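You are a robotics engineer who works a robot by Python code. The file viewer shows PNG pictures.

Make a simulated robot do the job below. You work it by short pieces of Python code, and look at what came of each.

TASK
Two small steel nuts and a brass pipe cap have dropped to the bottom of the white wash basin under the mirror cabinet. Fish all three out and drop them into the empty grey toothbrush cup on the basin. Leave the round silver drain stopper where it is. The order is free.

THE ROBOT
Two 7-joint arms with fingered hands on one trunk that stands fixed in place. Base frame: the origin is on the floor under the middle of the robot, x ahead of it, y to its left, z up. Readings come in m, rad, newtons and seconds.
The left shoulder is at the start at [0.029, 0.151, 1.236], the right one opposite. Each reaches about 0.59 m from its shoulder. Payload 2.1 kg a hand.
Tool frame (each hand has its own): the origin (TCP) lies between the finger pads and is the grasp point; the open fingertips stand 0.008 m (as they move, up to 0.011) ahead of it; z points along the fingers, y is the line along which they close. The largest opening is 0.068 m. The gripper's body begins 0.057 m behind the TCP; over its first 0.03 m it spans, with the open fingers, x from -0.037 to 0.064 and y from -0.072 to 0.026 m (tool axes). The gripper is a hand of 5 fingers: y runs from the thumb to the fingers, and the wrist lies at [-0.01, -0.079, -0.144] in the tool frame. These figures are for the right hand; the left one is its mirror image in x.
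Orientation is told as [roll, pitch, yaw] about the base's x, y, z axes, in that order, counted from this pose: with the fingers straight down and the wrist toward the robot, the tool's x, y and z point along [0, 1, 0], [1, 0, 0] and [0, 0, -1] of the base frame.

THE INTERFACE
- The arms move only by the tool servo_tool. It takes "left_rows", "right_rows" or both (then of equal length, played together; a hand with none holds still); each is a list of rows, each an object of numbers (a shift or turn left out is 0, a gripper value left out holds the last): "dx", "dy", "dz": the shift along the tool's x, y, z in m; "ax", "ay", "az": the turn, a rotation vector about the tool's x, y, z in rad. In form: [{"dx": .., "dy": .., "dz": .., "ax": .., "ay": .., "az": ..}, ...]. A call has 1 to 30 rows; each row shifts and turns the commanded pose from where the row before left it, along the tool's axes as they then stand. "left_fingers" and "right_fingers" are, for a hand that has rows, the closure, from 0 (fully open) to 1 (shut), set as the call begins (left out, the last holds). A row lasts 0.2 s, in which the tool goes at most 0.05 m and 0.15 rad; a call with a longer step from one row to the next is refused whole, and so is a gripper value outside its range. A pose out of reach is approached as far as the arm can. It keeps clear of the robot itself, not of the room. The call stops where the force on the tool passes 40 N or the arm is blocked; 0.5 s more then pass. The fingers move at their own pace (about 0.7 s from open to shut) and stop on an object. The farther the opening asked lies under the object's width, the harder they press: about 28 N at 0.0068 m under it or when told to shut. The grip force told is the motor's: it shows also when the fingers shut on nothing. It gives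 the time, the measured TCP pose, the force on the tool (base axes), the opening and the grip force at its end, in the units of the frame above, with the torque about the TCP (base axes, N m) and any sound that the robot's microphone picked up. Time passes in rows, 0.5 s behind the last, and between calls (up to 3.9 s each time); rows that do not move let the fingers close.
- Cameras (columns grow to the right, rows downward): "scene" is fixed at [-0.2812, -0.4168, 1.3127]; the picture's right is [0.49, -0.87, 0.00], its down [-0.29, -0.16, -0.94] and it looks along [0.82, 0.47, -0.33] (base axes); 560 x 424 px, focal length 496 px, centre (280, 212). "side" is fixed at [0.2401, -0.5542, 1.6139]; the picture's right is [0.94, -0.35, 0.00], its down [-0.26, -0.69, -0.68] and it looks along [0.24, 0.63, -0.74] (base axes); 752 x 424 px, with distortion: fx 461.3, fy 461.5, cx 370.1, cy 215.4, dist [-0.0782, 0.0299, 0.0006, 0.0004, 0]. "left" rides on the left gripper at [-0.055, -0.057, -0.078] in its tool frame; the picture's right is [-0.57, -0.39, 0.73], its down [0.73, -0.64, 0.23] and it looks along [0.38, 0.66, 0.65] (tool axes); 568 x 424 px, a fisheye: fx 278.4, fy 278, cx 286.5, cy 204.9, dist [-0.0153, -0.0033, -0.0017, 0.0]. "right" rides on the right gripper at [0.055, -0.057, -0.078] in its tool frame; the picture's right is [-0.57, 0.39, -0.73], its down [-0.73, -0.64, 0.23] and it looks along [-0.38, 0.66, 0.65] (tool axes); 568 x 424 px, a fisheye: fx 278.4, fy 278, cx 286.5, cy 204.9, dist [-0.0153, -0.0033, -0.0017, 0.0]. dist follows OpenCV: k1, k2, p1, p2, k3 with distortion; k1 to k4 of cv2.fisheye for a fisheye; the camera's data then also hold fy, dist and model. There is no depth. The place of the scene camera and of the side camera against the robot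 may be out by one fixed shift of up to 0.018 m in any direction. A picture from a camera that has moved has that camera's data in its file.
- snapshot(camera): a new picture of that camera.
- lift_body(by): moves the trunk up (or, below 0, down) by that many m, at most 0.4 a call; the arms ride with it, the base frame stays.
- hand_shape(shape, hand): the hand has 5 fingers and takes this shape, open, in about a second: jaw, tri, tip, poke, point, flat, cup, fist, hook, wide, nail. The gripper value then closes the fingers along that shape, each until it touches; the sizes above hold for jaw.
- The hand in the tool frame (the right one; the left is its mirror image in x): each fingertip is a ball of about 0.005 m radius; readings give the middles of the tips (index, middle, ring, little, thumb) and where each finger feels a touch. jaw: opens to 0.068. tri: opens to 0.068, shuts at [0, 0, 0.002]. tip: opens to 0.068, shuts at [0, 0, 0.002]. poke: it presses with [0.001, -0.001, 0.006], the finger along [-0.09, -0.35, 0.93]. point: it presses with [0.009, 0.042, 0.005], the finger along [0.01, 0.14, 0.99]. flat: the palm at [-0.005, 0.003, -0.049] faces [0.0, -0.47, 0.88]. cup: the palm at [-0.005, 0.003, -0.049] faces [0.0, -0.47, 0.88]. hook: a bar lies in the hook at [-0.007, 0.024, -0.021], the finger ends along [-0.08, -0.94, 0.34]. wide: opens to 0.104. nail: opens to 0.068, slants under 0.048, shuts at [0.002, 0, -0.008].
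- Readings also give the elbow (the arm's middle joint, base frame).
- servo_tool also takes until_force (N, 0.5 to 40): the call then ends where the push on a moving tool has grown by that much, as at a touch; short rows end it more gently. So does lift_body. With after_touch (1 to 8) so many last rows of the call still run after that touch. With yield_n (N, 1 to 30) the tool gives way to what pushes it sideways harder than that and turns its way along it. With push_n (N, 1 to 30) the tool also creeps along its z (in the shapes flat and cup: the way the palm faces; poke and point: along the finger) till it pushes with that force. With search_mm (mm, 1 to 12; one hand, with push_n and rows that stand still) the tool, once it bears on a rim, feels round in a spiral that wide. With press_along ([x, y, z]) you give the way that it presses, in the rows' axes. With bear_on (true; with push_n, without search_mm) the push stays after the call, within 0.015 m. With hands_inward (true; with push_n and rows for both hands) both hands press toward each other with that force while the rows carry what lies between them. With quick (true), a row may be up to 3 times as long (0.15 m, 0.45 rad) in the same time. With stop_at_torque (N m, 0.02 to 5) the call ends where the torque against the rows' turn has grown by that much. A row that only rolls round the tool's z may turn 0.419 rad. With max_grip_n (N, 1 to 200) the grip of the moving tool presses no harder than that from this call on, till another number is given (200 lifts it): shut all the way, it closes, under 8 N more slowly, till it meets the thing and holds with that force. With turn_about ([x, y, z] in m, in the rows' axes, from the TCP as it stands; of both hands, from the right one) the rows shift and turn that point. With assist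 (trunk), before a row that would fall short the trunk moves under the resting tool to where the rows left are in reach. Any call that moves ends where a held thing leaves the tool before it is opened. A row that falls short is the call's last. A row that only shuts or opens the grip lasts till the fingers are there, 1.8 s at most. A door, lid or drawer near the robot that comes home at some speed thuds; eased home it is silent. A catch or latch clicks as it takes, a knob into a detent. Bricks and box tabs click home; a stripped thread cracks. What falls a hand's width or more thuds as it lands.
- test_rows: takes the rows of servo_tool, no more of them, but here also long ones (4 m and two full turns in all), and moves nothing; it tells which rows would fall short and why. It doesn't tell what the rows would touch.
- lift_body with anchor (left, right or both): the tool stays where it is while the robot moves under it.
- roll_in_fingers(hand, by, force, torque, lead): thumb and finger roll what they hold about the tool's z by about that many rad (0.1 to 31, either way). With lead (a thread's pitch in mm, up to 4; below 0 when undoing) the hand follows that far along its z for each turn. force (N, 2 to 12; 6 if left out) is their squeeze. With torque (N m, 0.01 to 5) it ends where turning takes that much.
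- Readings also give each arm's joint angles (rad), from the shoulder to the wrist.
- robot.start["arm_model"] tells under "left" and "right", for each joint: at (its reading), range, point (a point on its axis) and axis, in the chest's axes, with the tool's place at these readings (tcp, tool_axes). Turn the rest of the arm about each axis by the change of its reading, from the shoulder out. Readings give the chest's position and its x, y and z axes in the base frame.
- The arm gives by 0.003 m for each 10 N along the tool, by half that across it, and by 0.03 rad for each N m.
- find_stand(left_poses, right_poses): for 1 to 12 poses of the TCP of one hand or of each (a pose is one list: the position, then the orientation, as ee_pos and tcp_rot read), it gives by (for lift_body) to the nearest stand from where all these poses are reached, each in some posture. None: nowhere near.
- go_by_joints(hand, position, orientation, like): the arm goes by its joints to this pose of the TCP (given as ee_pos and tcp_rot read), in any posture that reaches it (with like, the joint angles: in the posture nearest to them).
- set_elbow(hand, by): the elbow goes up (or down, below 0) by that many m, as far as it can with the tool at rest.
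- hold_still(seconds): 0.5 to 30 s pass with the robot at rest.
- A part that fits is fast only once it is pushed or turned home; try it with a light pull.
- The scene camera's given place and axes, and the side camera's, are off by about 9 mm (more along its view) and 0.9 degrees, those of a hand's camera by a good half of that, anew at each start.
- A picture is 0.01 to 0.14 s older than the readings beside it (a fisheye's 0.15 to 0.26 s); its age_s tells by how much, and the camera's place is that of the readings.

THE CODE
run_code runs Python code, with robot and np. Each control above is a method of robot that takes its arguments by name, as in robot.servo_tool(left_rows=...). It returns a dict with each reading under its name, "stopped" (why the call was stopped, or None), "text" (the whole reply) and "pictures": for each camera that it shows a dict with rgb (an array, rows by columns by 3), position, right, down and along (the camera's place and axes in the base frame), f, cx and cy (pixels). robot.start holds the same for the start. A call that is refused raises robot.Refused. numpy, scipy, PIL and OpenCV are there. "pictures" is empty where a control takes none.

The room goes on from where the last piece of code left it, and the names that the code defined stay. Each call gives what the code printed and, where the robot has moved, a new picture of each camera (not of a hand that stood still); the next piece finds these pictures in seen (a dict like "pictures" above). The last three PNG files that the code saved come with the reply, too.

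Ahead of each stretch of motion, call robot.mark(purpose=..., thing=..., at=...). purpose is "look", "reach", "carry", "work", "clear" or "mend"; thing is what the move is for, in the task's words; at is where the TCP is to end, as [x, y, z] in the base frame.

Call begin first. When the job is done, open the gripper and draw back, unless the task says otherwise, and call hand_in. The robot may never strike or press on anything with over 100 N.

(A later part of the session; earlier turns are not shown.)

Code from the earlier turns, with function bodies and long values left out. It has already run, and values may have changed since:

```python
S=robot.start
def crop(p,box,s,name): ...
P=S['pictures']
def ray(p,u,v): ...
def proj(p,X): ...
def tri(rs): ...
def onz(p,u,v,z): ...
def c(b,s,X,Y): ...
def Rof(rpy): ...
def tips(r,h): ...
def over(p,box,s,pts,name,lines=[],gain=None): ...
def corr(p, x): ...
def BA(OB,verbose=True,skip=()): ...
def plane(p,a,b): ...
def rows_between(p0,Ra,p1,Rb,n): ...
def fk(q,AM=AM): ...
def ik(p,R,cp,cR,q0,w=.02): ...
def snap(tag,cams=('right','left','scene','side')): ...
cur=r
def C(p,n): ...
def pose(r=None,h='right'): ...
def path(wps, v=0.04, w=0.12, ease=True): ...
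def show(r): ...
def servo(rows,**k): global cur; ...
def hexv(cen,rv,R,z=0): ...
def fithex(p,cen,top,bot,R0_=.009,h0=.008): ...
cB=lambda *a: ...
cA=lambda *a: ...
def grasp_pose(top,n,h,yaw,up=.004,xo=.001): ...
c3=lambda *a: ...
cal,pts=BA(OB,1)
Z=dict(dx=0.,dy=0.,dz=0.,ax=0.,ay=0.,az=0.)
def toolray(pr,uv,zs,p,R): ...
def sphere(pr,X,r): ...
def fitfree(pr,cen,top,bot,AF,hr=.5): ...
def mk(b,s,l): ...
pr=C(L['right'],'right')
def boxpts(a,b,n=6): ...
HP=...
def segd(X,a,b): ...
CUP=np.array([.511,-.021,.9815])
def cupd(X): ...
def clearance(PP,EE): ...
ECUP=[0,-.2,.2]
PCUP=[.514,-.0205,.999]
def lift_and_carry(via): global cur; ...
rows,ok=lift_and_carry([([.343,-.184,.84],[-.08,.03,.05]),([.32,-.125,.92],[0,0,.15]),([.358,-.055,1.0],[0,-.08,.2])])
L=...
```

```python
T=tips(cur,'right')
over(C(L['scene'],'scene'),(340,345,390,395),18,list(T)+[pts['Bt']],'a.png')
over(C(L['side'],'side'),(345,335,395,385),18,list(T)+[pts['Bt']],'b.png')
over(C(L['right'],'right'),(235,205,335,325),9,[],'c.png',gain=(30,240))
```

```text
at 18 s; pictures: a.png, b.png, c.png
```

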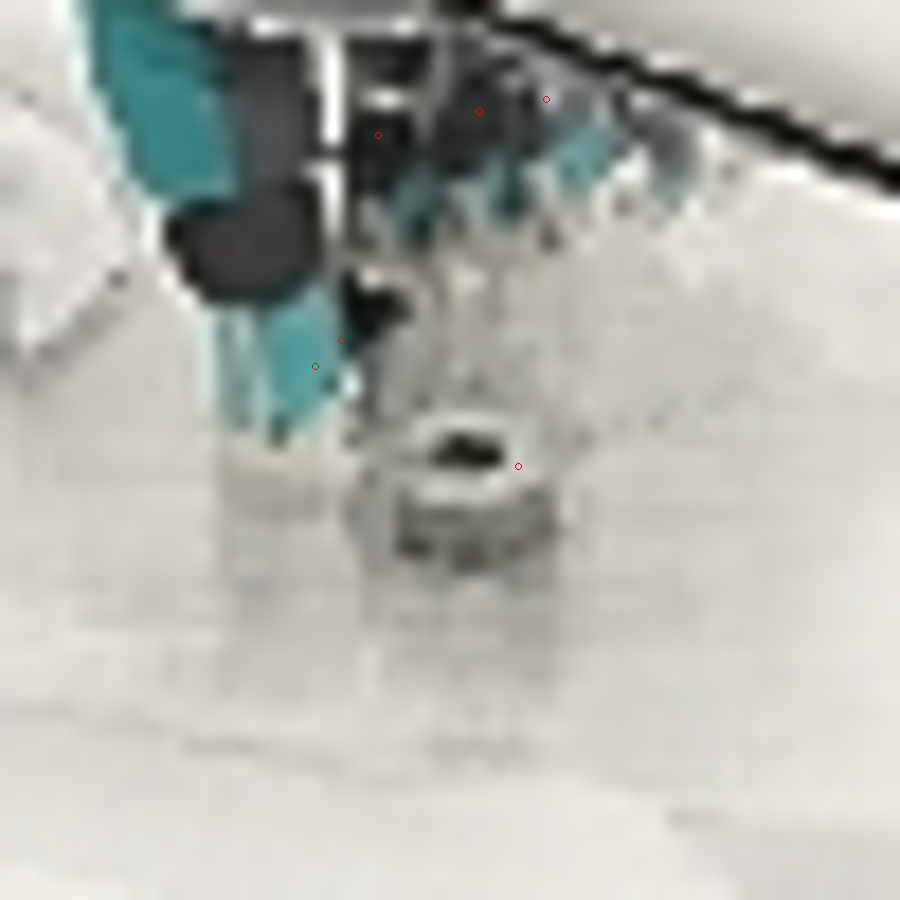

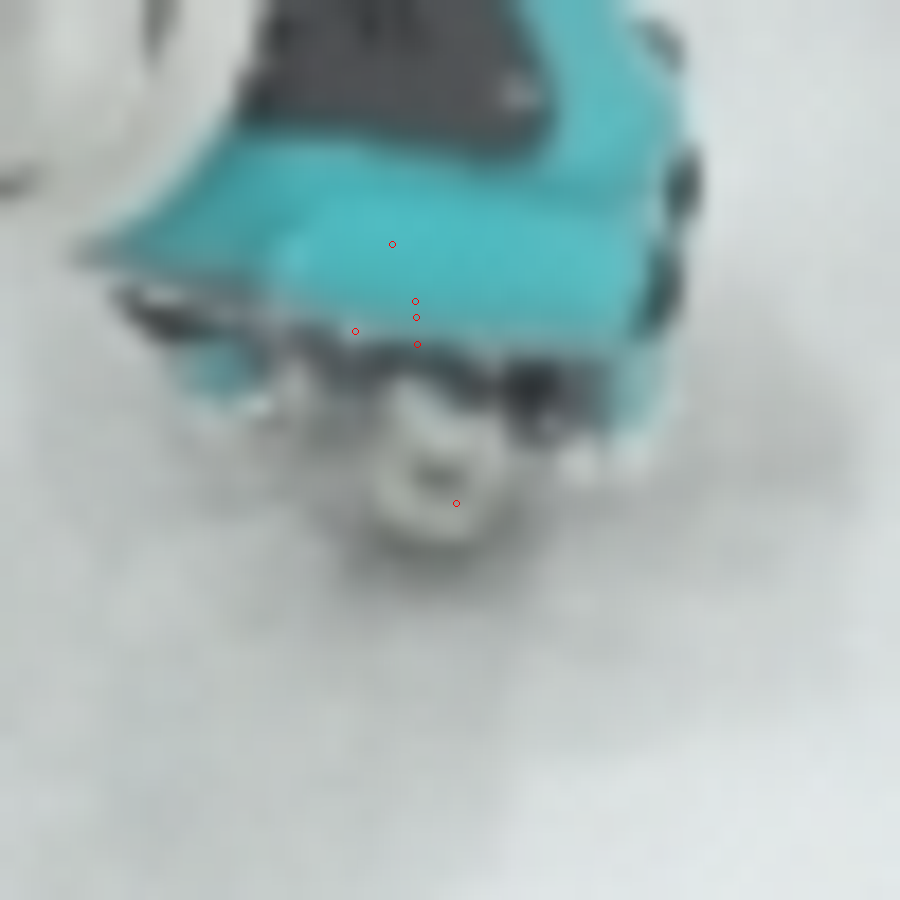

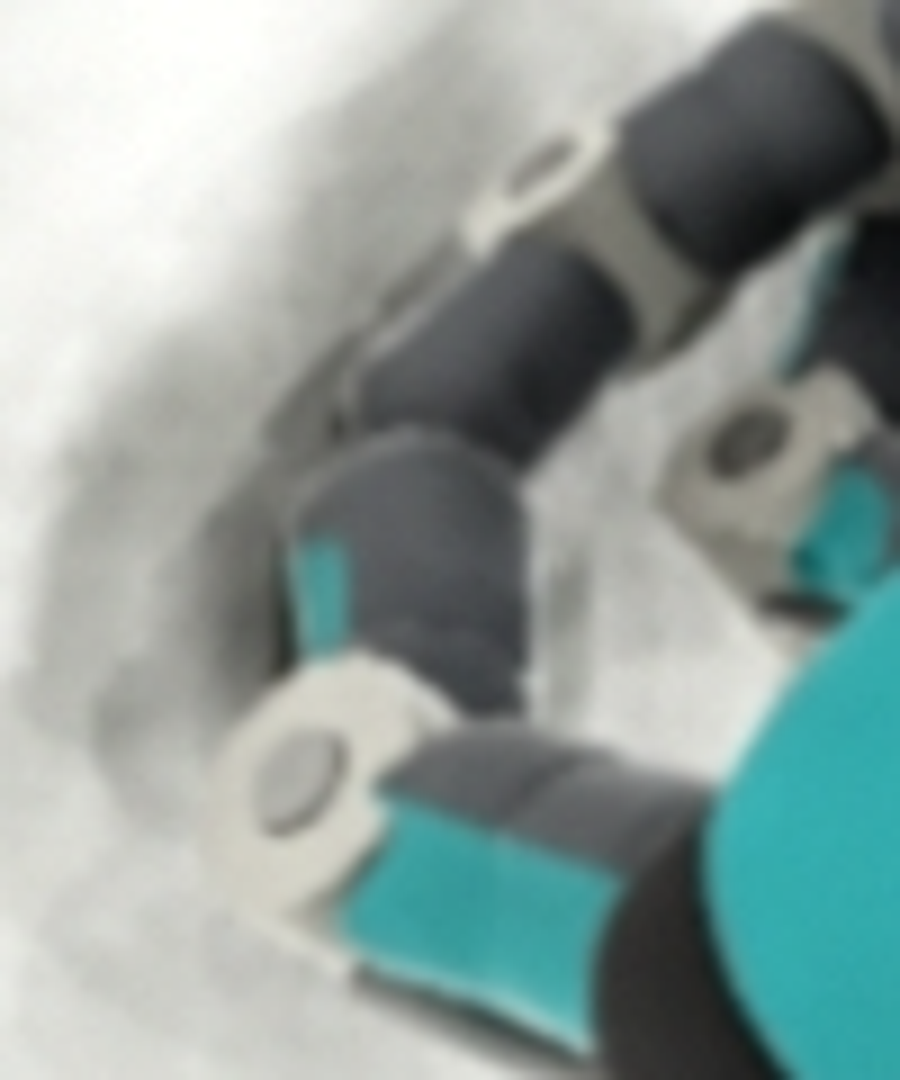

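```python
print(cur['text'])
sc,sd=C(P['scene'],'scene'),C(P['side'],'side')
X0=tri([ray(sc,369.06,371.0),ray(sd,370.4,363.1)])[0];X1=tri([ray(sc,365.9,370.1),ray(sd,369.2,361.6)])[0]
topB=np.array([.3702,-.2129,.7855])+X1-X0;print(X0,X1,topB)
nB=np.array([.05,.155,1]);nB/=np.linalg.norm(nB)
g,e=grasp_pose(topB,nB,.007,np.radians(-1),up=.03,xo=-.0015)
p,R=pose()
rows,PP,EE=path([(p+nB*.01,e),(g,e)],v=.012)
t=robot.test_rows(right_rows=rows);print(len(rows),t['text'],g)
if 'every row' in t['text']:
    robot.mark(purpose="mend",thing="steel nut that slid out of the pinch",at=[float(x) for x in g-nB*.022])
    servo(rows,right_fingers=.5,max_grip_n=200)
    cur=robot.hand_shape(shape='tri',hand='right');show(cur)
    L=snap('t1',('right',));pr=C(L['right'],'right')
    over(pr,(190,160,350,370),5,list(tips(cur,'right'))+[topB],'a.png',gain=(30,240))
```

```text
time_s: 17.8
left_ee_pos: [0.4004, 0.0728, 1.1485]
left_tcp_rot: [-0.001, 0.002, 0.0]
left_ft_force: [0.4, 1.0, 0.5]
left_ft_torque: [-0.03, 0.05, -0.01]
left_opening: 0.0679
left_finger_force: 0.0
left_shape: jaw
left_fingertips: [[-0.0049, 0.0382, 0.0019], [0.0075, 0.0387, 0.0036], [0.0176, 0.0388, 0.0007], [0.0278, 0.0365, -0.0114], [-0.0001, -0.0387, 0.0011]]
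left_joint angles: [1.665, 0.346, -0.784, 1.562, 0.908, -2.012, 0.822]
left_elbow: [0.2487, 0.208, 1.1492]
right_ee_pos: [0.3703, -0.1972, 0.7833]
right_tcp_rot: [-0.169, 0.054, -0.027]
right_ft_force: [-0.5, -0.5, -0.4]
right_ft_torque: [-0.02, -0.02, -0.01]
right_opening: 0.0
right_finger_force: 3.5
right_shape: nail
right_fingertips: [[0.0022, 0.0023, -0.0071], [-0.0056, -0.0029, -0.032], [-0.0162, -0.0041, -0.037], [-0.0237, -0.0064, -0.0407], [0.0019, -0.0044, -0.0082]]
right_joint angles: [0.93, 0.859, -1.47, 1.616, -2.752, 0.972, -2.0]
right_elbow: [0.1618, -0.3014, 1.0207]
right joints allow a turn about the tool's z of: [1.745, -0.524]
trunk travel left (down, up): [-0.367, 0.537]
chest position: [0.0193, 0.0002, 1.1296]
chest axes: [[0.9969, 0.0, -0.0783], [0.0, 1.0, 0.0004], [0.0783, -0.0004, 0.9969]]
stopped in row 4 (right hand): the held thing left the tool; the commanded pose is now the measured one
[ 0.3706 -0.2126  0.7846] [ 0.3696 -0.2083  0.7847] [ 0.3692 -0.2085  0.7856]
4 every row is in reach
right fingertips at the last pose, as now bent (base frame): [[0.373, -0.2, 0.815], [0.369, -0.205, 0.841], [0.367, -0.214, 0.848], [0.367, -0.221, 0.853], [0.367, -0.201, 0.816]] [ 0.3703 -0.2035  0.8081]
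stopped None
time_s 18.9
right_ee_pos [0.3711, -0.2036, 0.8087]
right_tcp_rot [-0.158, 0.045, -0.027]
right_ft_force [0.2, 0.5, 0.4]
right_ft_torque [0.02, 0.01, 0.03]
right_opening 0.0329
right_finger_force 0.1
right_fingertips [[0.0004, 0.0214, -0.0066], [-0.0055, -0.0024, -0.0314], [-0.0162, -0.0041, -0.037], [-0.0237, -0.0064, -0.0407], [0.0006, -0.0224, -0.0082]]
right_joint angles [0.974, 0.937, -1.45, 1.721, -2.697, 1.007, -2.028]
right_elbow [0.1554, -0.3126, 1.0382]
chest position [0.0192, 0.0001, 1.1297]
>> right joints allow a turn about the tool's z of: [2.094, -0.524]
stopped None
time_s 19.8
right_ee_pos [0.3711, -0.2035, 0.8084]
right_tcp_rot [-0.16, 0.046, -0.024]
right_ft_force [-0.5, -1.1, 0.0]
right_ft_torque [0.02, 0.01, 0.0]
right_opening 0.0635
right_finger_force 0.1
right_fingertips [[0.0046, 0.0366, 0.0032], [-0.0056, 0.0345, 0.0032], [-0.0162, -0.0041, -0.037], [-0.0237, -0.0064, -0.0407], [0.0002, -0.0376, 0.0012]]
right_joint angles [0.972, 0.935, -1.45, 1.721, -2.697, 1.007, -2.028]
right_elbow [0.1554, -0.3126, 1.0382]
chest position [0.0192, 0.0002, 1.1296]
at 20 s; pictures: scene, right, side, a.png
```

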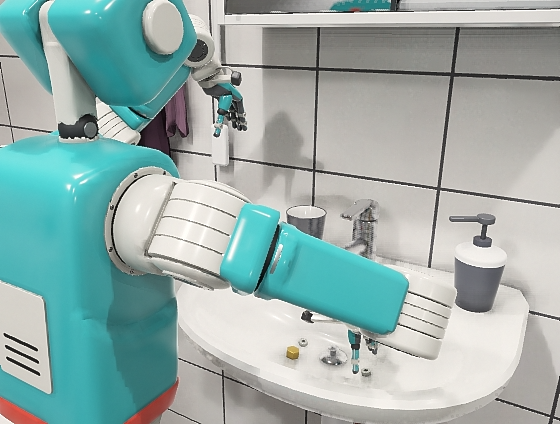

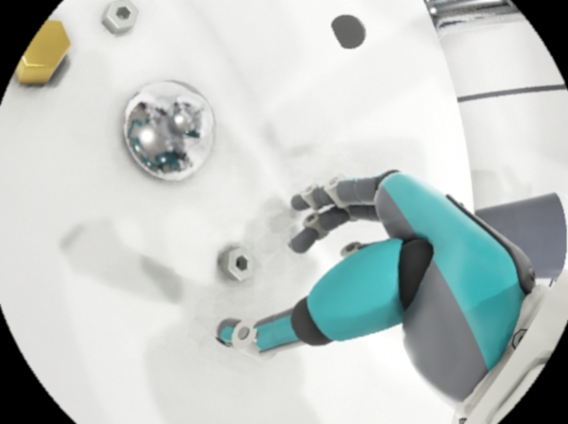

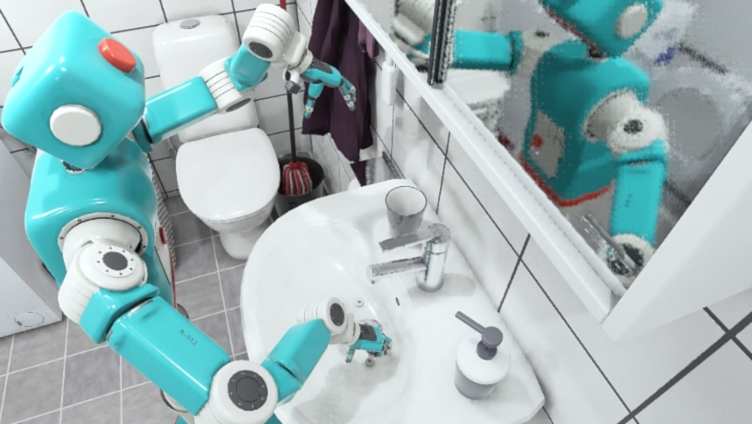

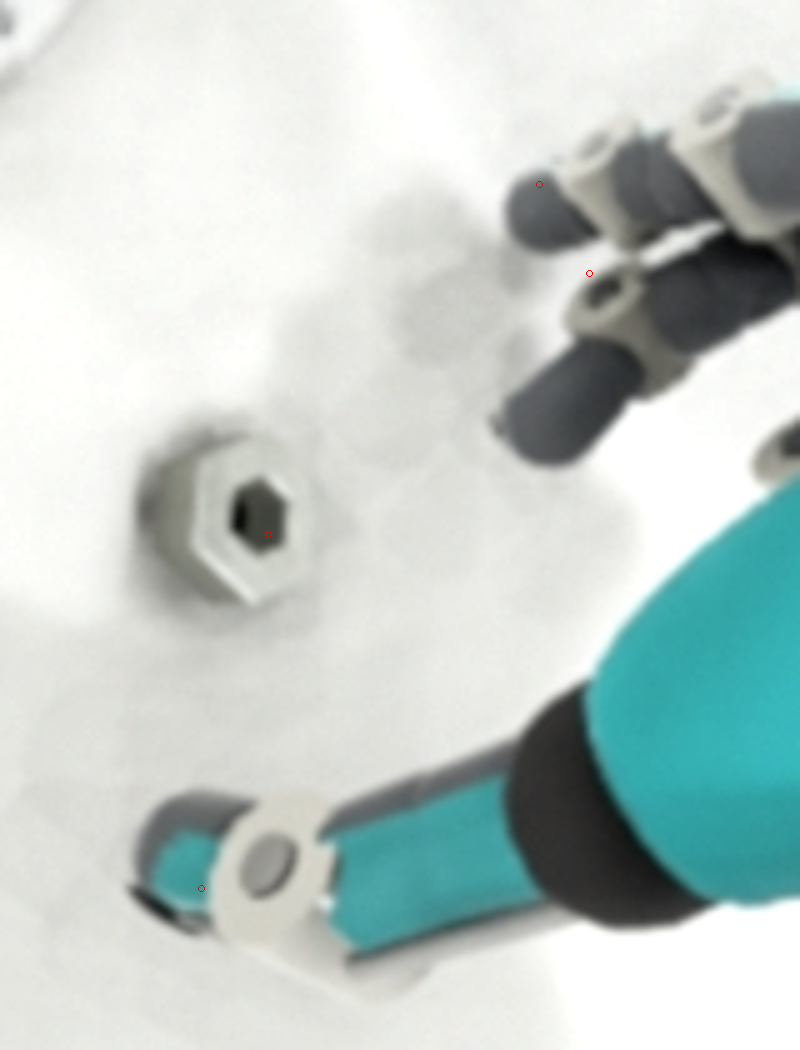

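```python
Rs=Rof(S['right_tcp_rot'])
TC=dict(P['right']);TC['position']=np.array([.0547,-.057,-.078])
for k in('right','down','along'):TC[k]=Rs.T@P['right'][k]
def hc(pic,r=None):
    # hand camera placed by the tool reading and the fitted mount
    p,R=pose(r);q=dict(pic);t=corr(TC,cal['right'])
    q['position']=p+R@t['position']
    for k in('right','down','along'):q[k]=R@t[k]
    return q
L=snap('t2',('right','scene','side'));RD={'t2':cur};pr=hc(L['right'])
over(pr,(190,160,350,370),5,list(tips(cur,'right'))+[topB],'a.png',gain=(30,240))
over(pr,(210,235,268,293),16,[],'b.png',gain=(60,240))
over(pr,(5,0,150,100),8,[],'c.png',gain=(30,250))
```

```text
at 20 s; pictures: a.png, b.png, c.png
```

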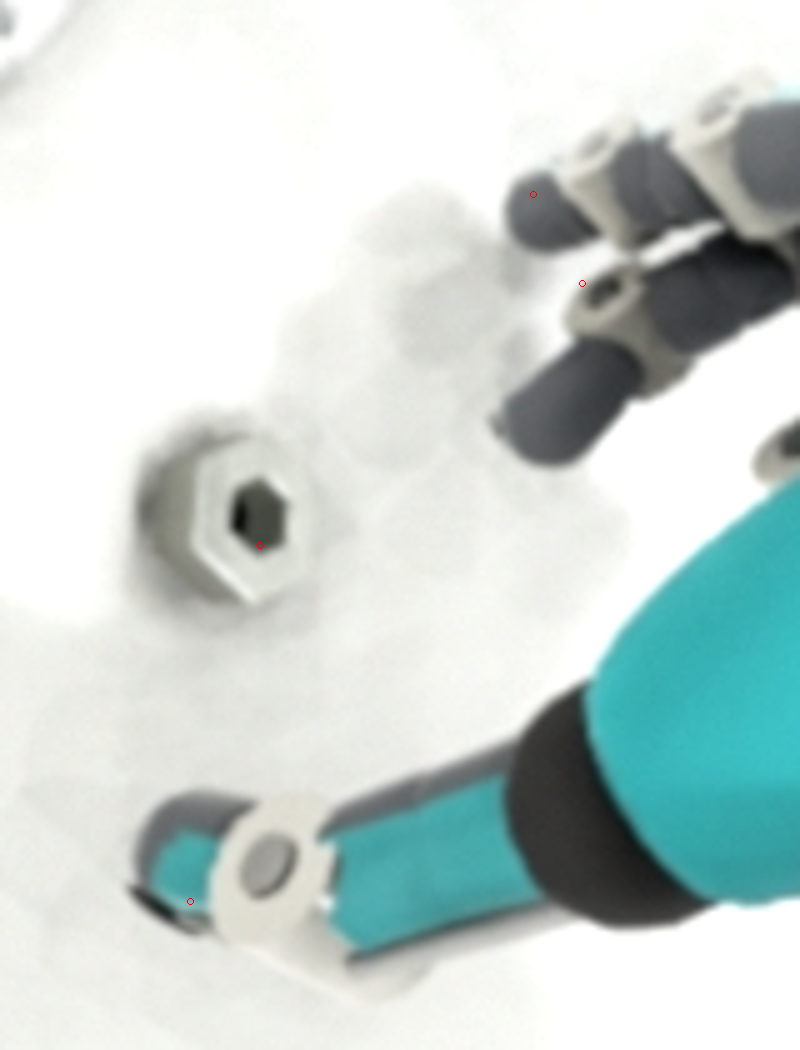

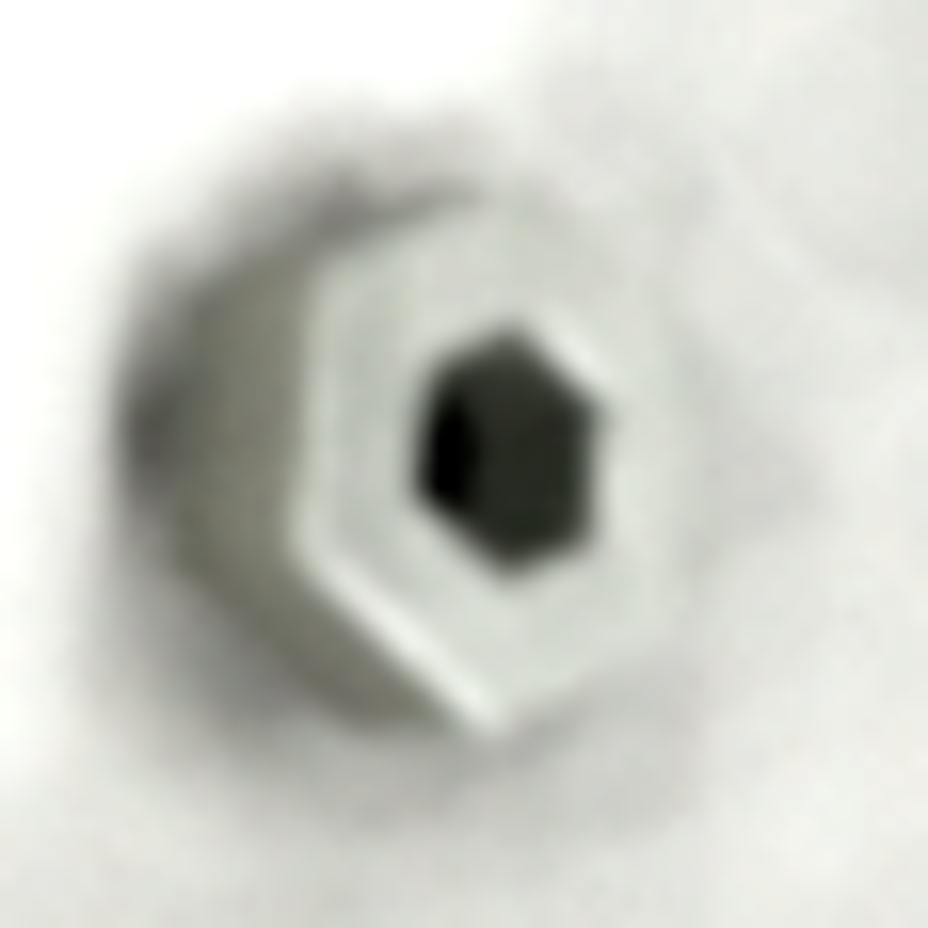

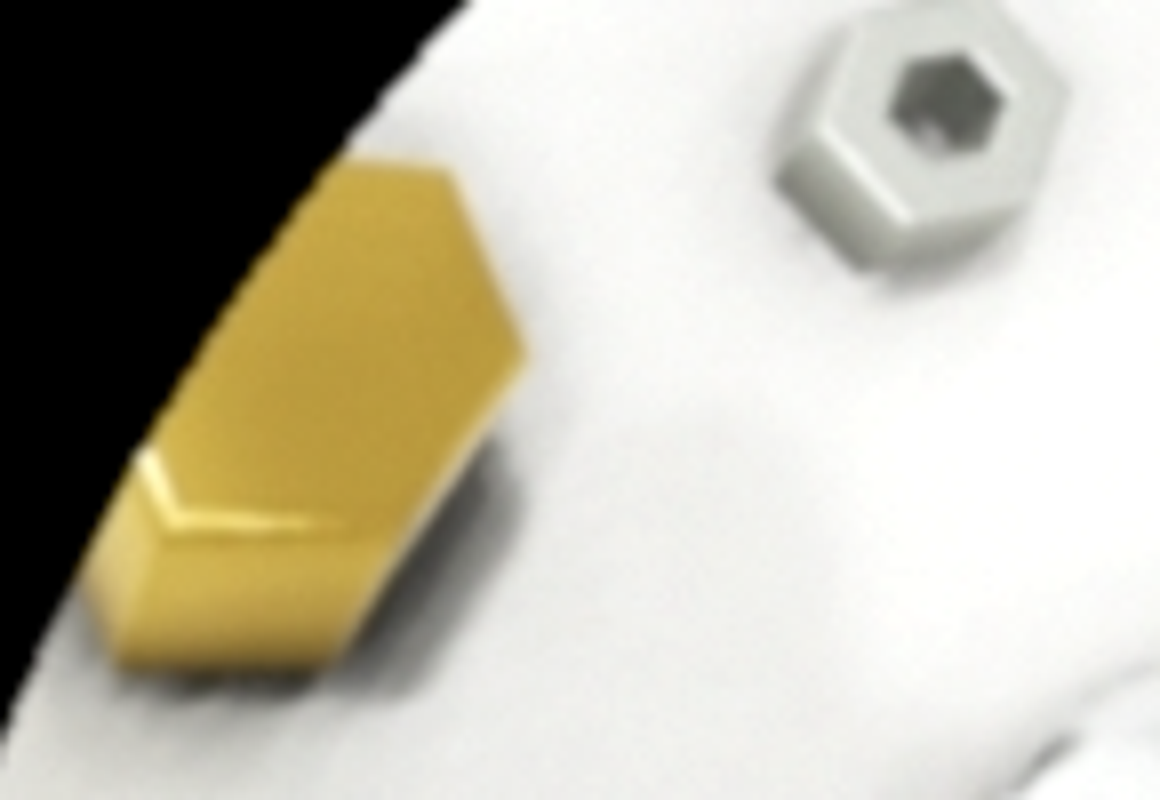

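```python
p,R=pose()
f=fitfree(pr,topB,mk((210,235),16,{0:(515,185),1:(695,365),2:(680,630),3:(490,745),4:(292,545),5:(315,265)}),mk((210,235),16,{4:(172,560),3:(360,730)}),.0146)
o,d=ray(pr,*c((210,235),16,510,452))
for z in(.783,.7845,.786):print(o+d*(z-o[2])/d[2])
topB=o+d*(.7848-o[2])/d[2]
nB=np.array([.045,.15,1]);nB/=np.linalg.norm(nB)
g,e=grasp_pose(topB,nB,.007,np.radians(0),up=.0145,xo=-.001)
rows,PP,EE=path([(g,e)],v=.006)
rows=rows+[Z]
t=robot.test_rows(right_rows=rows);print(len(rows),t['text'],g,e)
if 'every row' in t['text']:
    servo(rows,right_fingers=1-.023/.068)
    L=snap('t3',('right',));RD['t3']=cur;pr=hc(L['right'])
    T=tips(cur,'right')
    over(pr,(215,195,325,325),8,list(T)+[topB],'a.png',gain=(30,240),lines=[sphere(pr,T[i],.005) for i in(0,1,4)])
```

```text
AF 0.0146 cost 4.9 normal [0.0766 0.1589 0.9843] flat -0.6 h 0.0064 top [ 0.3722 -0.2082  0.7833]
[ 0.3726 -0.2086  0.783 ]
[ 0.3718 -0.2075  0.7845]
[ 0.371  -0.2064  0.786 ]
6 every row is in reach
right fingertips at the last pose, as now bent (base frame): [[0.409, -0.201, 0.787], [0.406, -0.212, 0.789], [0.368, -0.216, 0.831], [0.368, -0.223, 0.836], [0.334, -0.205, 0.793]] [ 0.372  -0.2051  0.7921] [-0.149   0.044  -0.0066]
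stopped None
time_s 21.6
right_ee_pos [0.3708, -0.2055, 0.7924]
right_tcp_rot [-0.149, 0.044, -0.013]
right_ft_force [0.3, 0.1, 0.9]
right_ft_torque [-0.01, -0.03, 0.01]
right_opening 0.0219
right_finger_force 0.1
right_fingertips [[0.0057, 0.0156, 0.0032], [-0.0055, 0.016, 0.0034], [-0.0157, -0.0052, -0.0365], [-0.0234, -0.0049, -0.0409], [-0.0004, -0.0166, 0.0019]]
right_joint angles [0.941, 0.913, -1.459, 1.648, -2.724, 0.932, -2.026]
right_elbow [0.1576, -0.3068, 1.0284]
chest position [0.0192, 0.0002, 1.1297]
>> right joints allow a turn about the tool's z of: [1.92, -0.524]
at 22 s; pictures: scene, right, side, a.png
```

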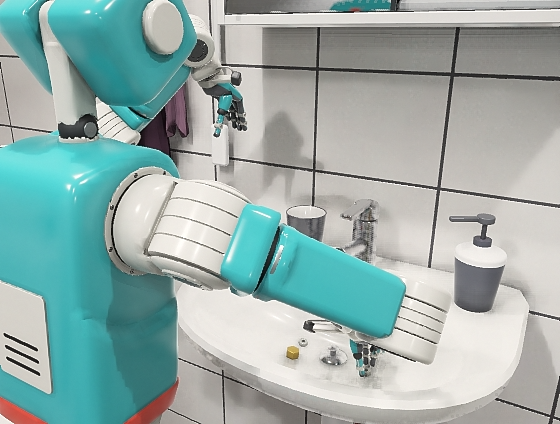

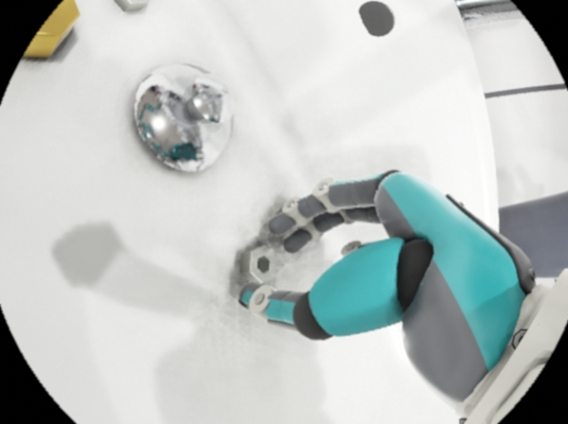

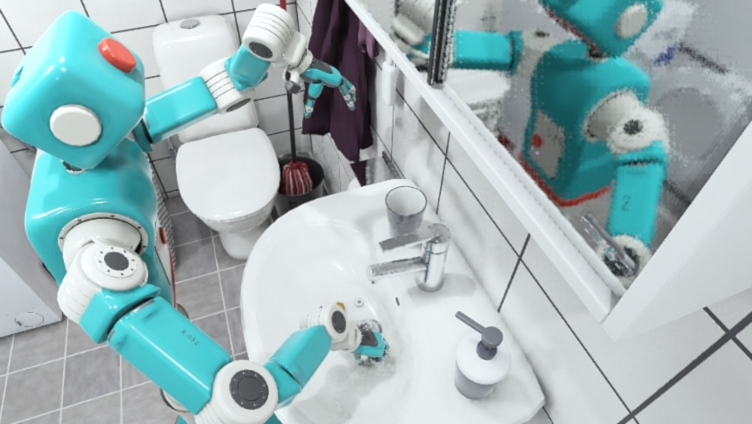

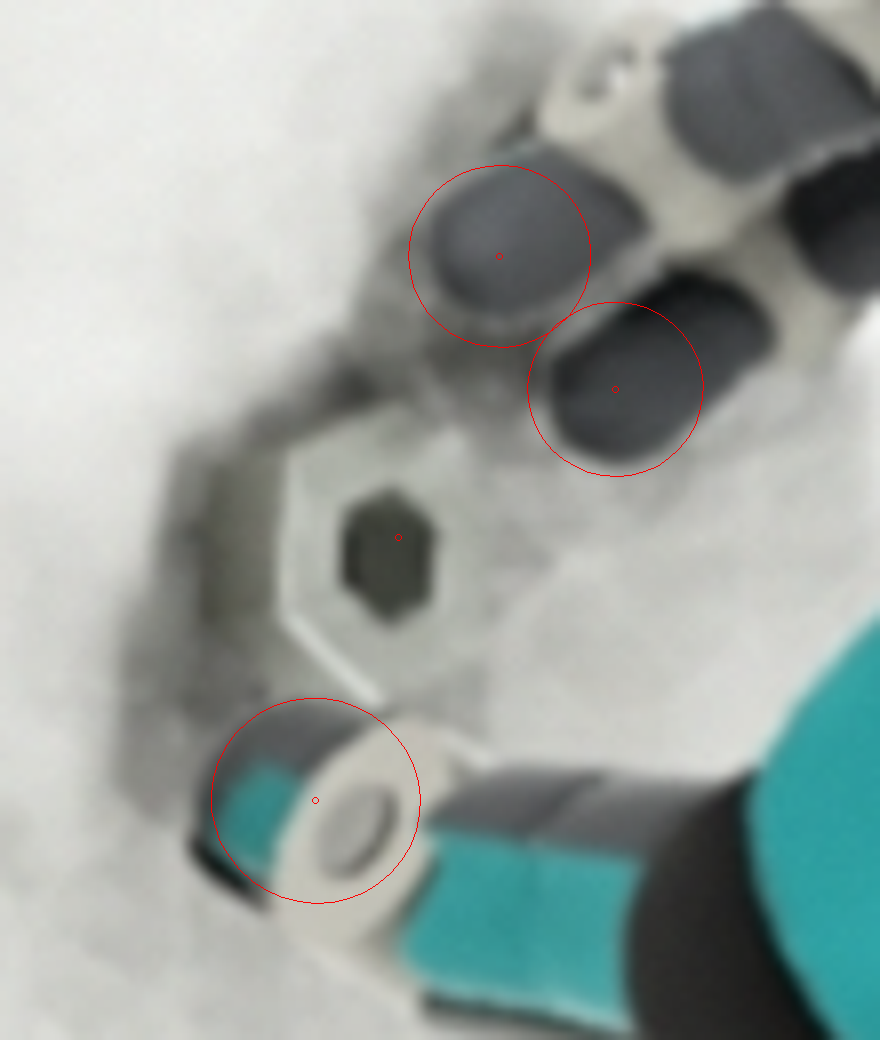

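```python
p,R=pose()
o,d=ray(pr,*c((215,195),8,389,557));topB=o+d*(.7848-o[2])/d[2];print(topB,R.T@(topB-p))
nT=np.array([.02,.15,1]);nT/=np.linalg.norm(nT)
g,e=grasp_pose(topB,nT,.007,np.radians(0),up=.0105,xo=0.)
rows,PP,EE=path([(g,e)],v=.004,ease=False);print(g,e,rows)
servo(rows+[Z]*3,push_n=2.5)
L=snap('t4',('right',));RD['t4']=cur;pr=hc(L['right']);T=tips(cur,'right')
over(pr,(215,195,325,325),8,list(T)+[topB],'a.png',gain=(30,240),lines=[sphere(pr,T[i],.005) for i in(0,1,4)])
```

```text
[ 0.3704 -0.2074  0.7848] [-0.0007 -0.0001  0.0078]
[ 0.3704 -0.2069  0.7883] [-0.1489  0.0196 -0.0029] [{'dx': -0.0003653528865485523, 'dy': -8.920847505875526e-05, 'dz': 0.0021537322715081803, 'ax': -0.012832451363620377, 'ay': -0.0001499730514632391, 'az': -0.0031597205399169193}, {'dx': -0.00036470262344087044, 'dy': -0.00011799176548708308, 'dz': 0.0021524575537744148, 'ax': -0.012832612825027463, 'ay': -8.849397306956325e-05, 'az': -0.0031621753130592492}]
stopped None
time_s 22.9
right_ee_pos [0.3715, -0.2065, 0.7878]
right_tcp_rot [-0.143, 0.018, 0.005]
right_ft_force [0.0, -0.3, 1.9]
right_ft_torque [0.0, 0.03, 0.01]
right_opening 0.023
right_finger_force 0.1
right_fingertips [[0.0057, 0.0156, 0.0032], [-0.0055, 0.016, 0.0034], [-0.0157, -0.0052, -0.0365], [-0.0234, -0.0049, -0.0409], [-0.0004, -0.0166, 0.0019]]
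right_joint angles [0.918, 0.916, -1.459, 1.634, -2.768, 0.887, -2.009]
right_elbow [0.1524, -0.3081, 1.0251]
chest position [0.0191, 0.0003, 1.1296]
>> right_mean force: [-0.22, 0.5, 3.79]
>> right_touch: [-, -, -, -, [0.0015, -0.0189, 0.0081]]
>> right joints allow a turn about the tool's z of: [2.094, -0.524]
at 23 s; pictures: scene, right, side, a.png
```

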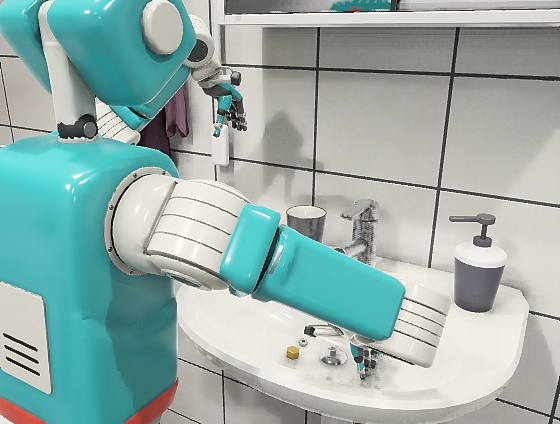

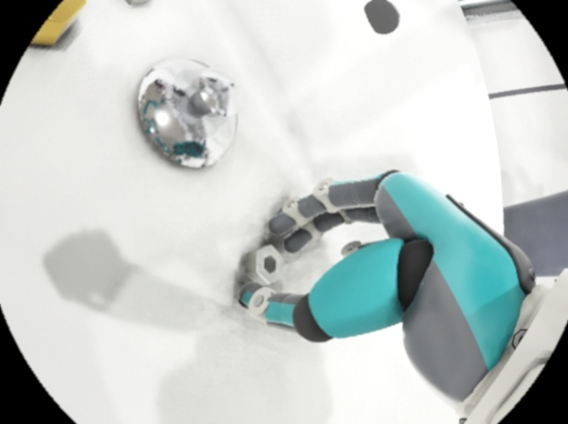

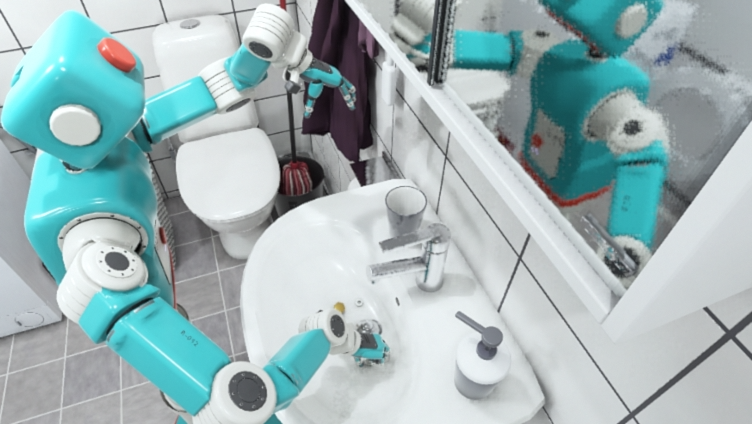

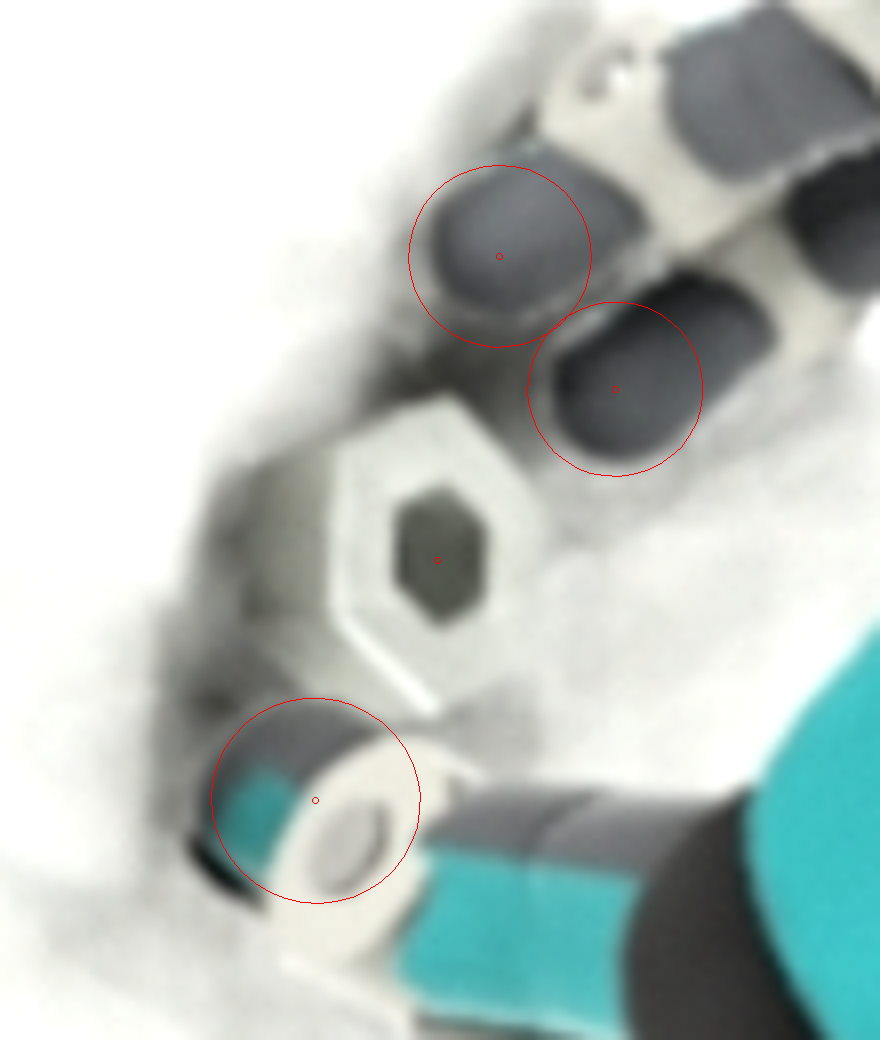

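```python
servo([dict(Z,ax=.035,dz=.0007,dy=.0002),Z],push_n=2)
servo([Z]*7,push_n=2,right_fingers=1.,max_grip_n=5)
print(cur['text'])
L=snap('t5',('right',));RD['t5']=cur;pr=hc(L['right']);T=tips(cur,'right')
over(pr,(215,195,325,325),8,list(T)+[topB],'a.png',gain=(30,240),lines=[sphere(pr,T[i],.005) for i in(0,1,4)])
```

```text
stopped None
time_s 23.7
right_ee_pos [0.3714, -0.2064, 0.786]
right_tcp_rot [-0.143, 0.056, -0.001]
right_ft_force [0.5, -0.3, 2.2]
right_ft_torque [-0.01, -0.01, 0.02]
right_opening 0.0235
right_finger_force 0.1
right_fingertips [[0.0057, 0.0156, 0.0032], [-0.0054, 0.016, 0.0019], [-0.0157, -0.0052, -0.0365], [-0.0234, -0.0049, -0.0409], [-0.0004, -0.0166, 0.0019]]
right_joint angles [0.939, 0.904, -1.466, 1.614, -2.705, 0.901, -2.047]
right_elbow [0.1524, -0.3045, 1.0302]
chest position [0.0192, 0.0002, 1.1296]
>> right_touch: [-, [-0.0092, 0.0152, 0.0078], -, -, [0.0023, -0.0183, 0.0074]]
>> right joints allow a turn about the tool's z of: [1.92, -0.524]
stopped None
time_s 25.4
right_ee_pos [0.3712, -0.2065, 0.786]
right_tcp_rot [-0.143, 0.056, -0.003]
right_ft_force [0.4, 0.0, 1.3]
right_ft_torque [0.03, -0.02, -0.03]
right_opening 0.0092
right_finger_force 3.2
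right_fingertips [[0.0062, 0.0085, 0.0029], [-0.0068, 0.0079, 0.0028], [-0.0158, -0.0045, -0.0407], [-0.024, -0.0049, -0.0434], [-0.0004, -0.0117, 0.002]]
right_joint angles [0.937, 0.906, -1.464, 1.614, -2.705, 0.901, -2.047]
right_elbow [0.1524, -0.3045, 1.0302]
chest position [0.0191, 0.0003, 1.1297]
>> right_mean force: [-0.25, 0.26, 1.93]
>> right_touch: [[0.0041, 0.0079, 0.0049], [-0.0038, 0.0052, 0.0028], -, -, [0.0015, -0.0089, 0.0027]]
>> right joints allow a turn about the tool's z of: [1.92, -0.524]
time_s: 25.4
left_ee_pos: [0.4003, 0.0728, 1.1485]
left_tcp_rot: [-0.001, 0.002, 0.0]
left_ft_force: [-0.1, -0.4, 0.6]
left_mean force: [0.02, 0.03, 0.01]
left_ft_torque: [0.01, -0.02, -0.02]
left_opening: 0.0679
left_finger_force: 0.1
left_shape: jaw
left_fingertips: [[-0.0049, 0.0382, 0.0019], [0.0075, 0.0387, 0.0036], [0.0176, 0.0388, 0.0007], [0.0278, 0.0365, -0.0114], [-0.0001, -0.0387, 0.0011]]
left_joint angles: [1.665, 0.346, -0.785, 1.562, 0.908, -2.012, 0.82]
left_elbow: [0.2487, 0.208, 1.1492]
right_ee_pos: [0.3712, -0.2065, 0.786]
right_tcp_rot: [-0.143, 0.056, -0.003]
right_ft_force: [0.4, 0.0, 1.3]
right_mean force: [-0.25, 0.26, 1.93]
right_ft_torque: [0.03, -0.02, -0.03]
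right_opening: 0.0092
right_finger_force: 3.2
right_shape: tri
right_fingertips: [[0.0062, 0.0085, 0.0029], [-0.0068, 0.0079, 0.0028], [-0.0158, -0.0045, -0.0407], [-0.024, -0.0049, -0.0434], [-0.0004, -0.0117, 0.002]]
right_touch: [[0.0041, 0.0079, 0.0049], [-0.0038, 0.0052, 0.0028], -, -, [0.0015, -0.0089, 0.0027]]
right_joint angles: [0.937, 0.906, -1.464, 1.614, -2.705, 0.901, -2.047]
right_elbow: [0.1524, -0.3045, 1.0302]
right joints allow a turn about the tool's z of: [1.92, -0.524]
trunk travel left (down, up): [-0.367, 0.537]
chest position: [0.0191, 0.0003, 1.1297]
chest axes: [[0.9969, 0.0, -0.0782], [0.0, 1.0, 0.0003], [0.0782, -0.0003, 0.9969]]
at 25 s; pictures: scene, right, side, a.png
```

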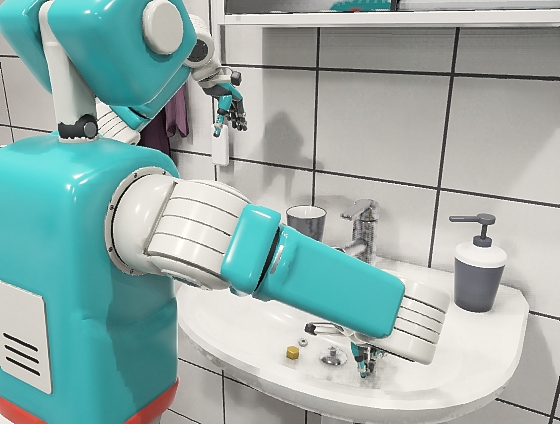

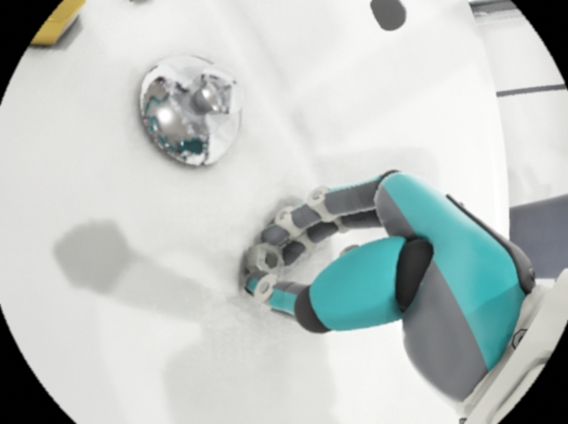

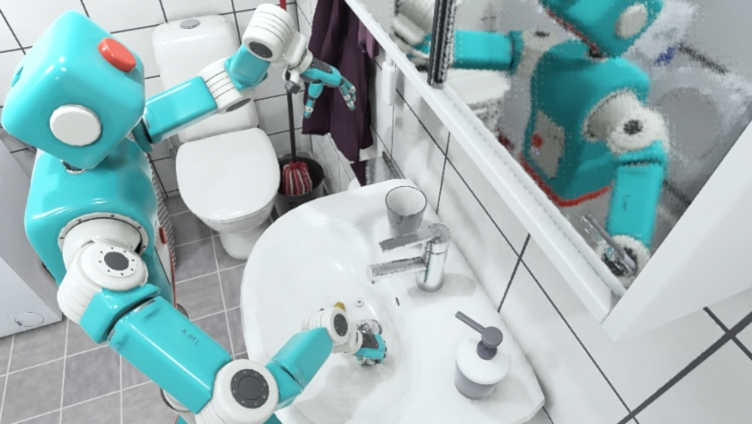

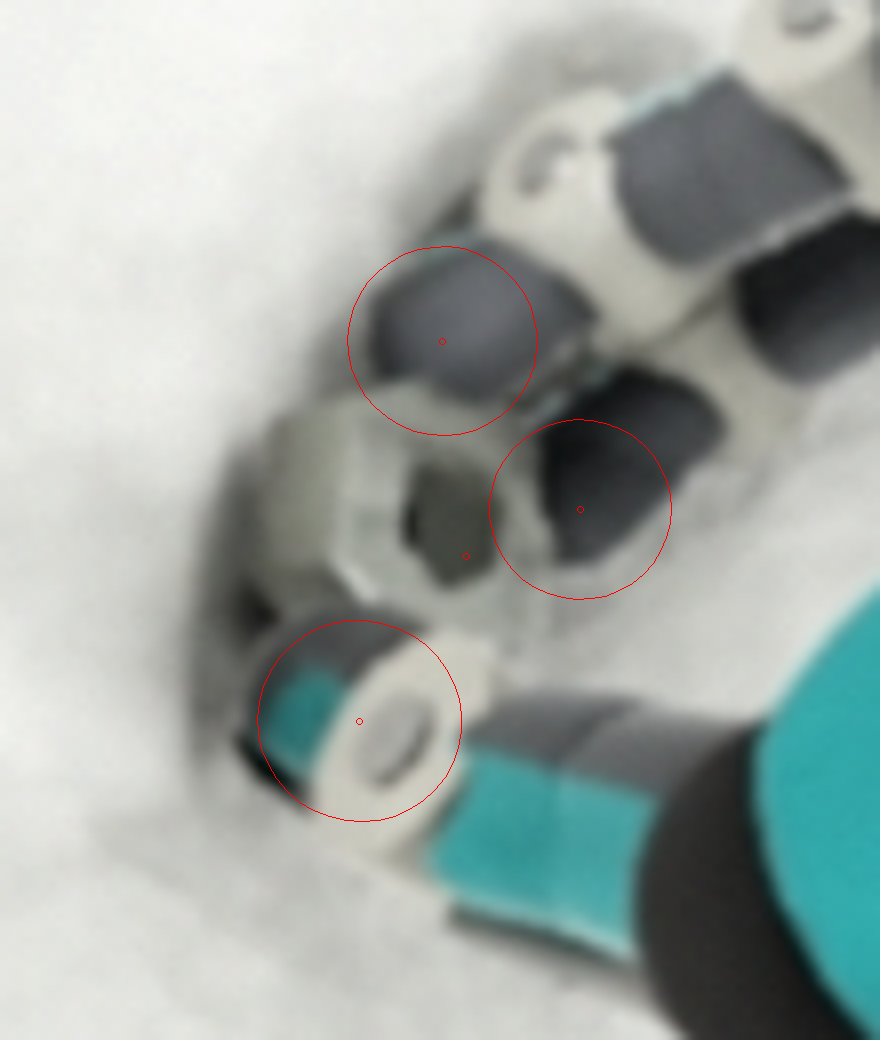

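```python
robot.mark(purpose="carry",thing="steel nut to the grey toothbrush cup",at=PCUP)
servo([dict(Z,dz=-.002),dict(Z,dz=-.005),dict(Z,dz=-.007),dict(Z,dz=-.006)],max_grip_n=3)
L=snap('t6',('right','scene'));RD['t6']=cur;pr=hc(L['right']);T=tips(cur,'right')
over(pr,(215,195,325,325),8,list(T),'a.png',gain=(30,240),lines=[sphere(pr,T[i],.005) for i in(0,1,4)])
over(C(L['scene'],'scene'),(340,335,390,385),16,list(T),'b.png')
```

```text
stopped None
time_s 26.6
right_ee_pos [0.3729, -0.2042, 0.8065]
right_tcp_rot [-0.143, 0.056, -0.003]
right_ft_force [0.0, -0.1, -0.4]
right_ft_torque [0.05, 0.0, -0.02]
right_opening 0.0064
right_finger_force 2.6
right_fingertips [[0.0062, 0.0085, 0.0029], [-0.0068, 0.0079, 0.0028], [-0.0157, -0.0041, -0.041], [-0.024, -0.0037, -0.0439], [-0.0003, -0.0107, 0.0039]]
right_joint angles [0.979, 0.935, -1.452, 1.688, -2.66, 0.962, -2.07]
right_elbow [0.1585, -0.3118, 1.0373]
chest position [0.0193, 0.0002, 1.1296]
>> right_touch: [[0.004, 0.0065, 0.0029], [-0.0036, 0.0064, 0.0034], -, -, [0.002, -0.0084, 0.0033]]
>> right joints allow a turn about the tool's z of: [2.094, -0.524]
at 27 s; pictures: scene, right, side, a.png, b.png
```

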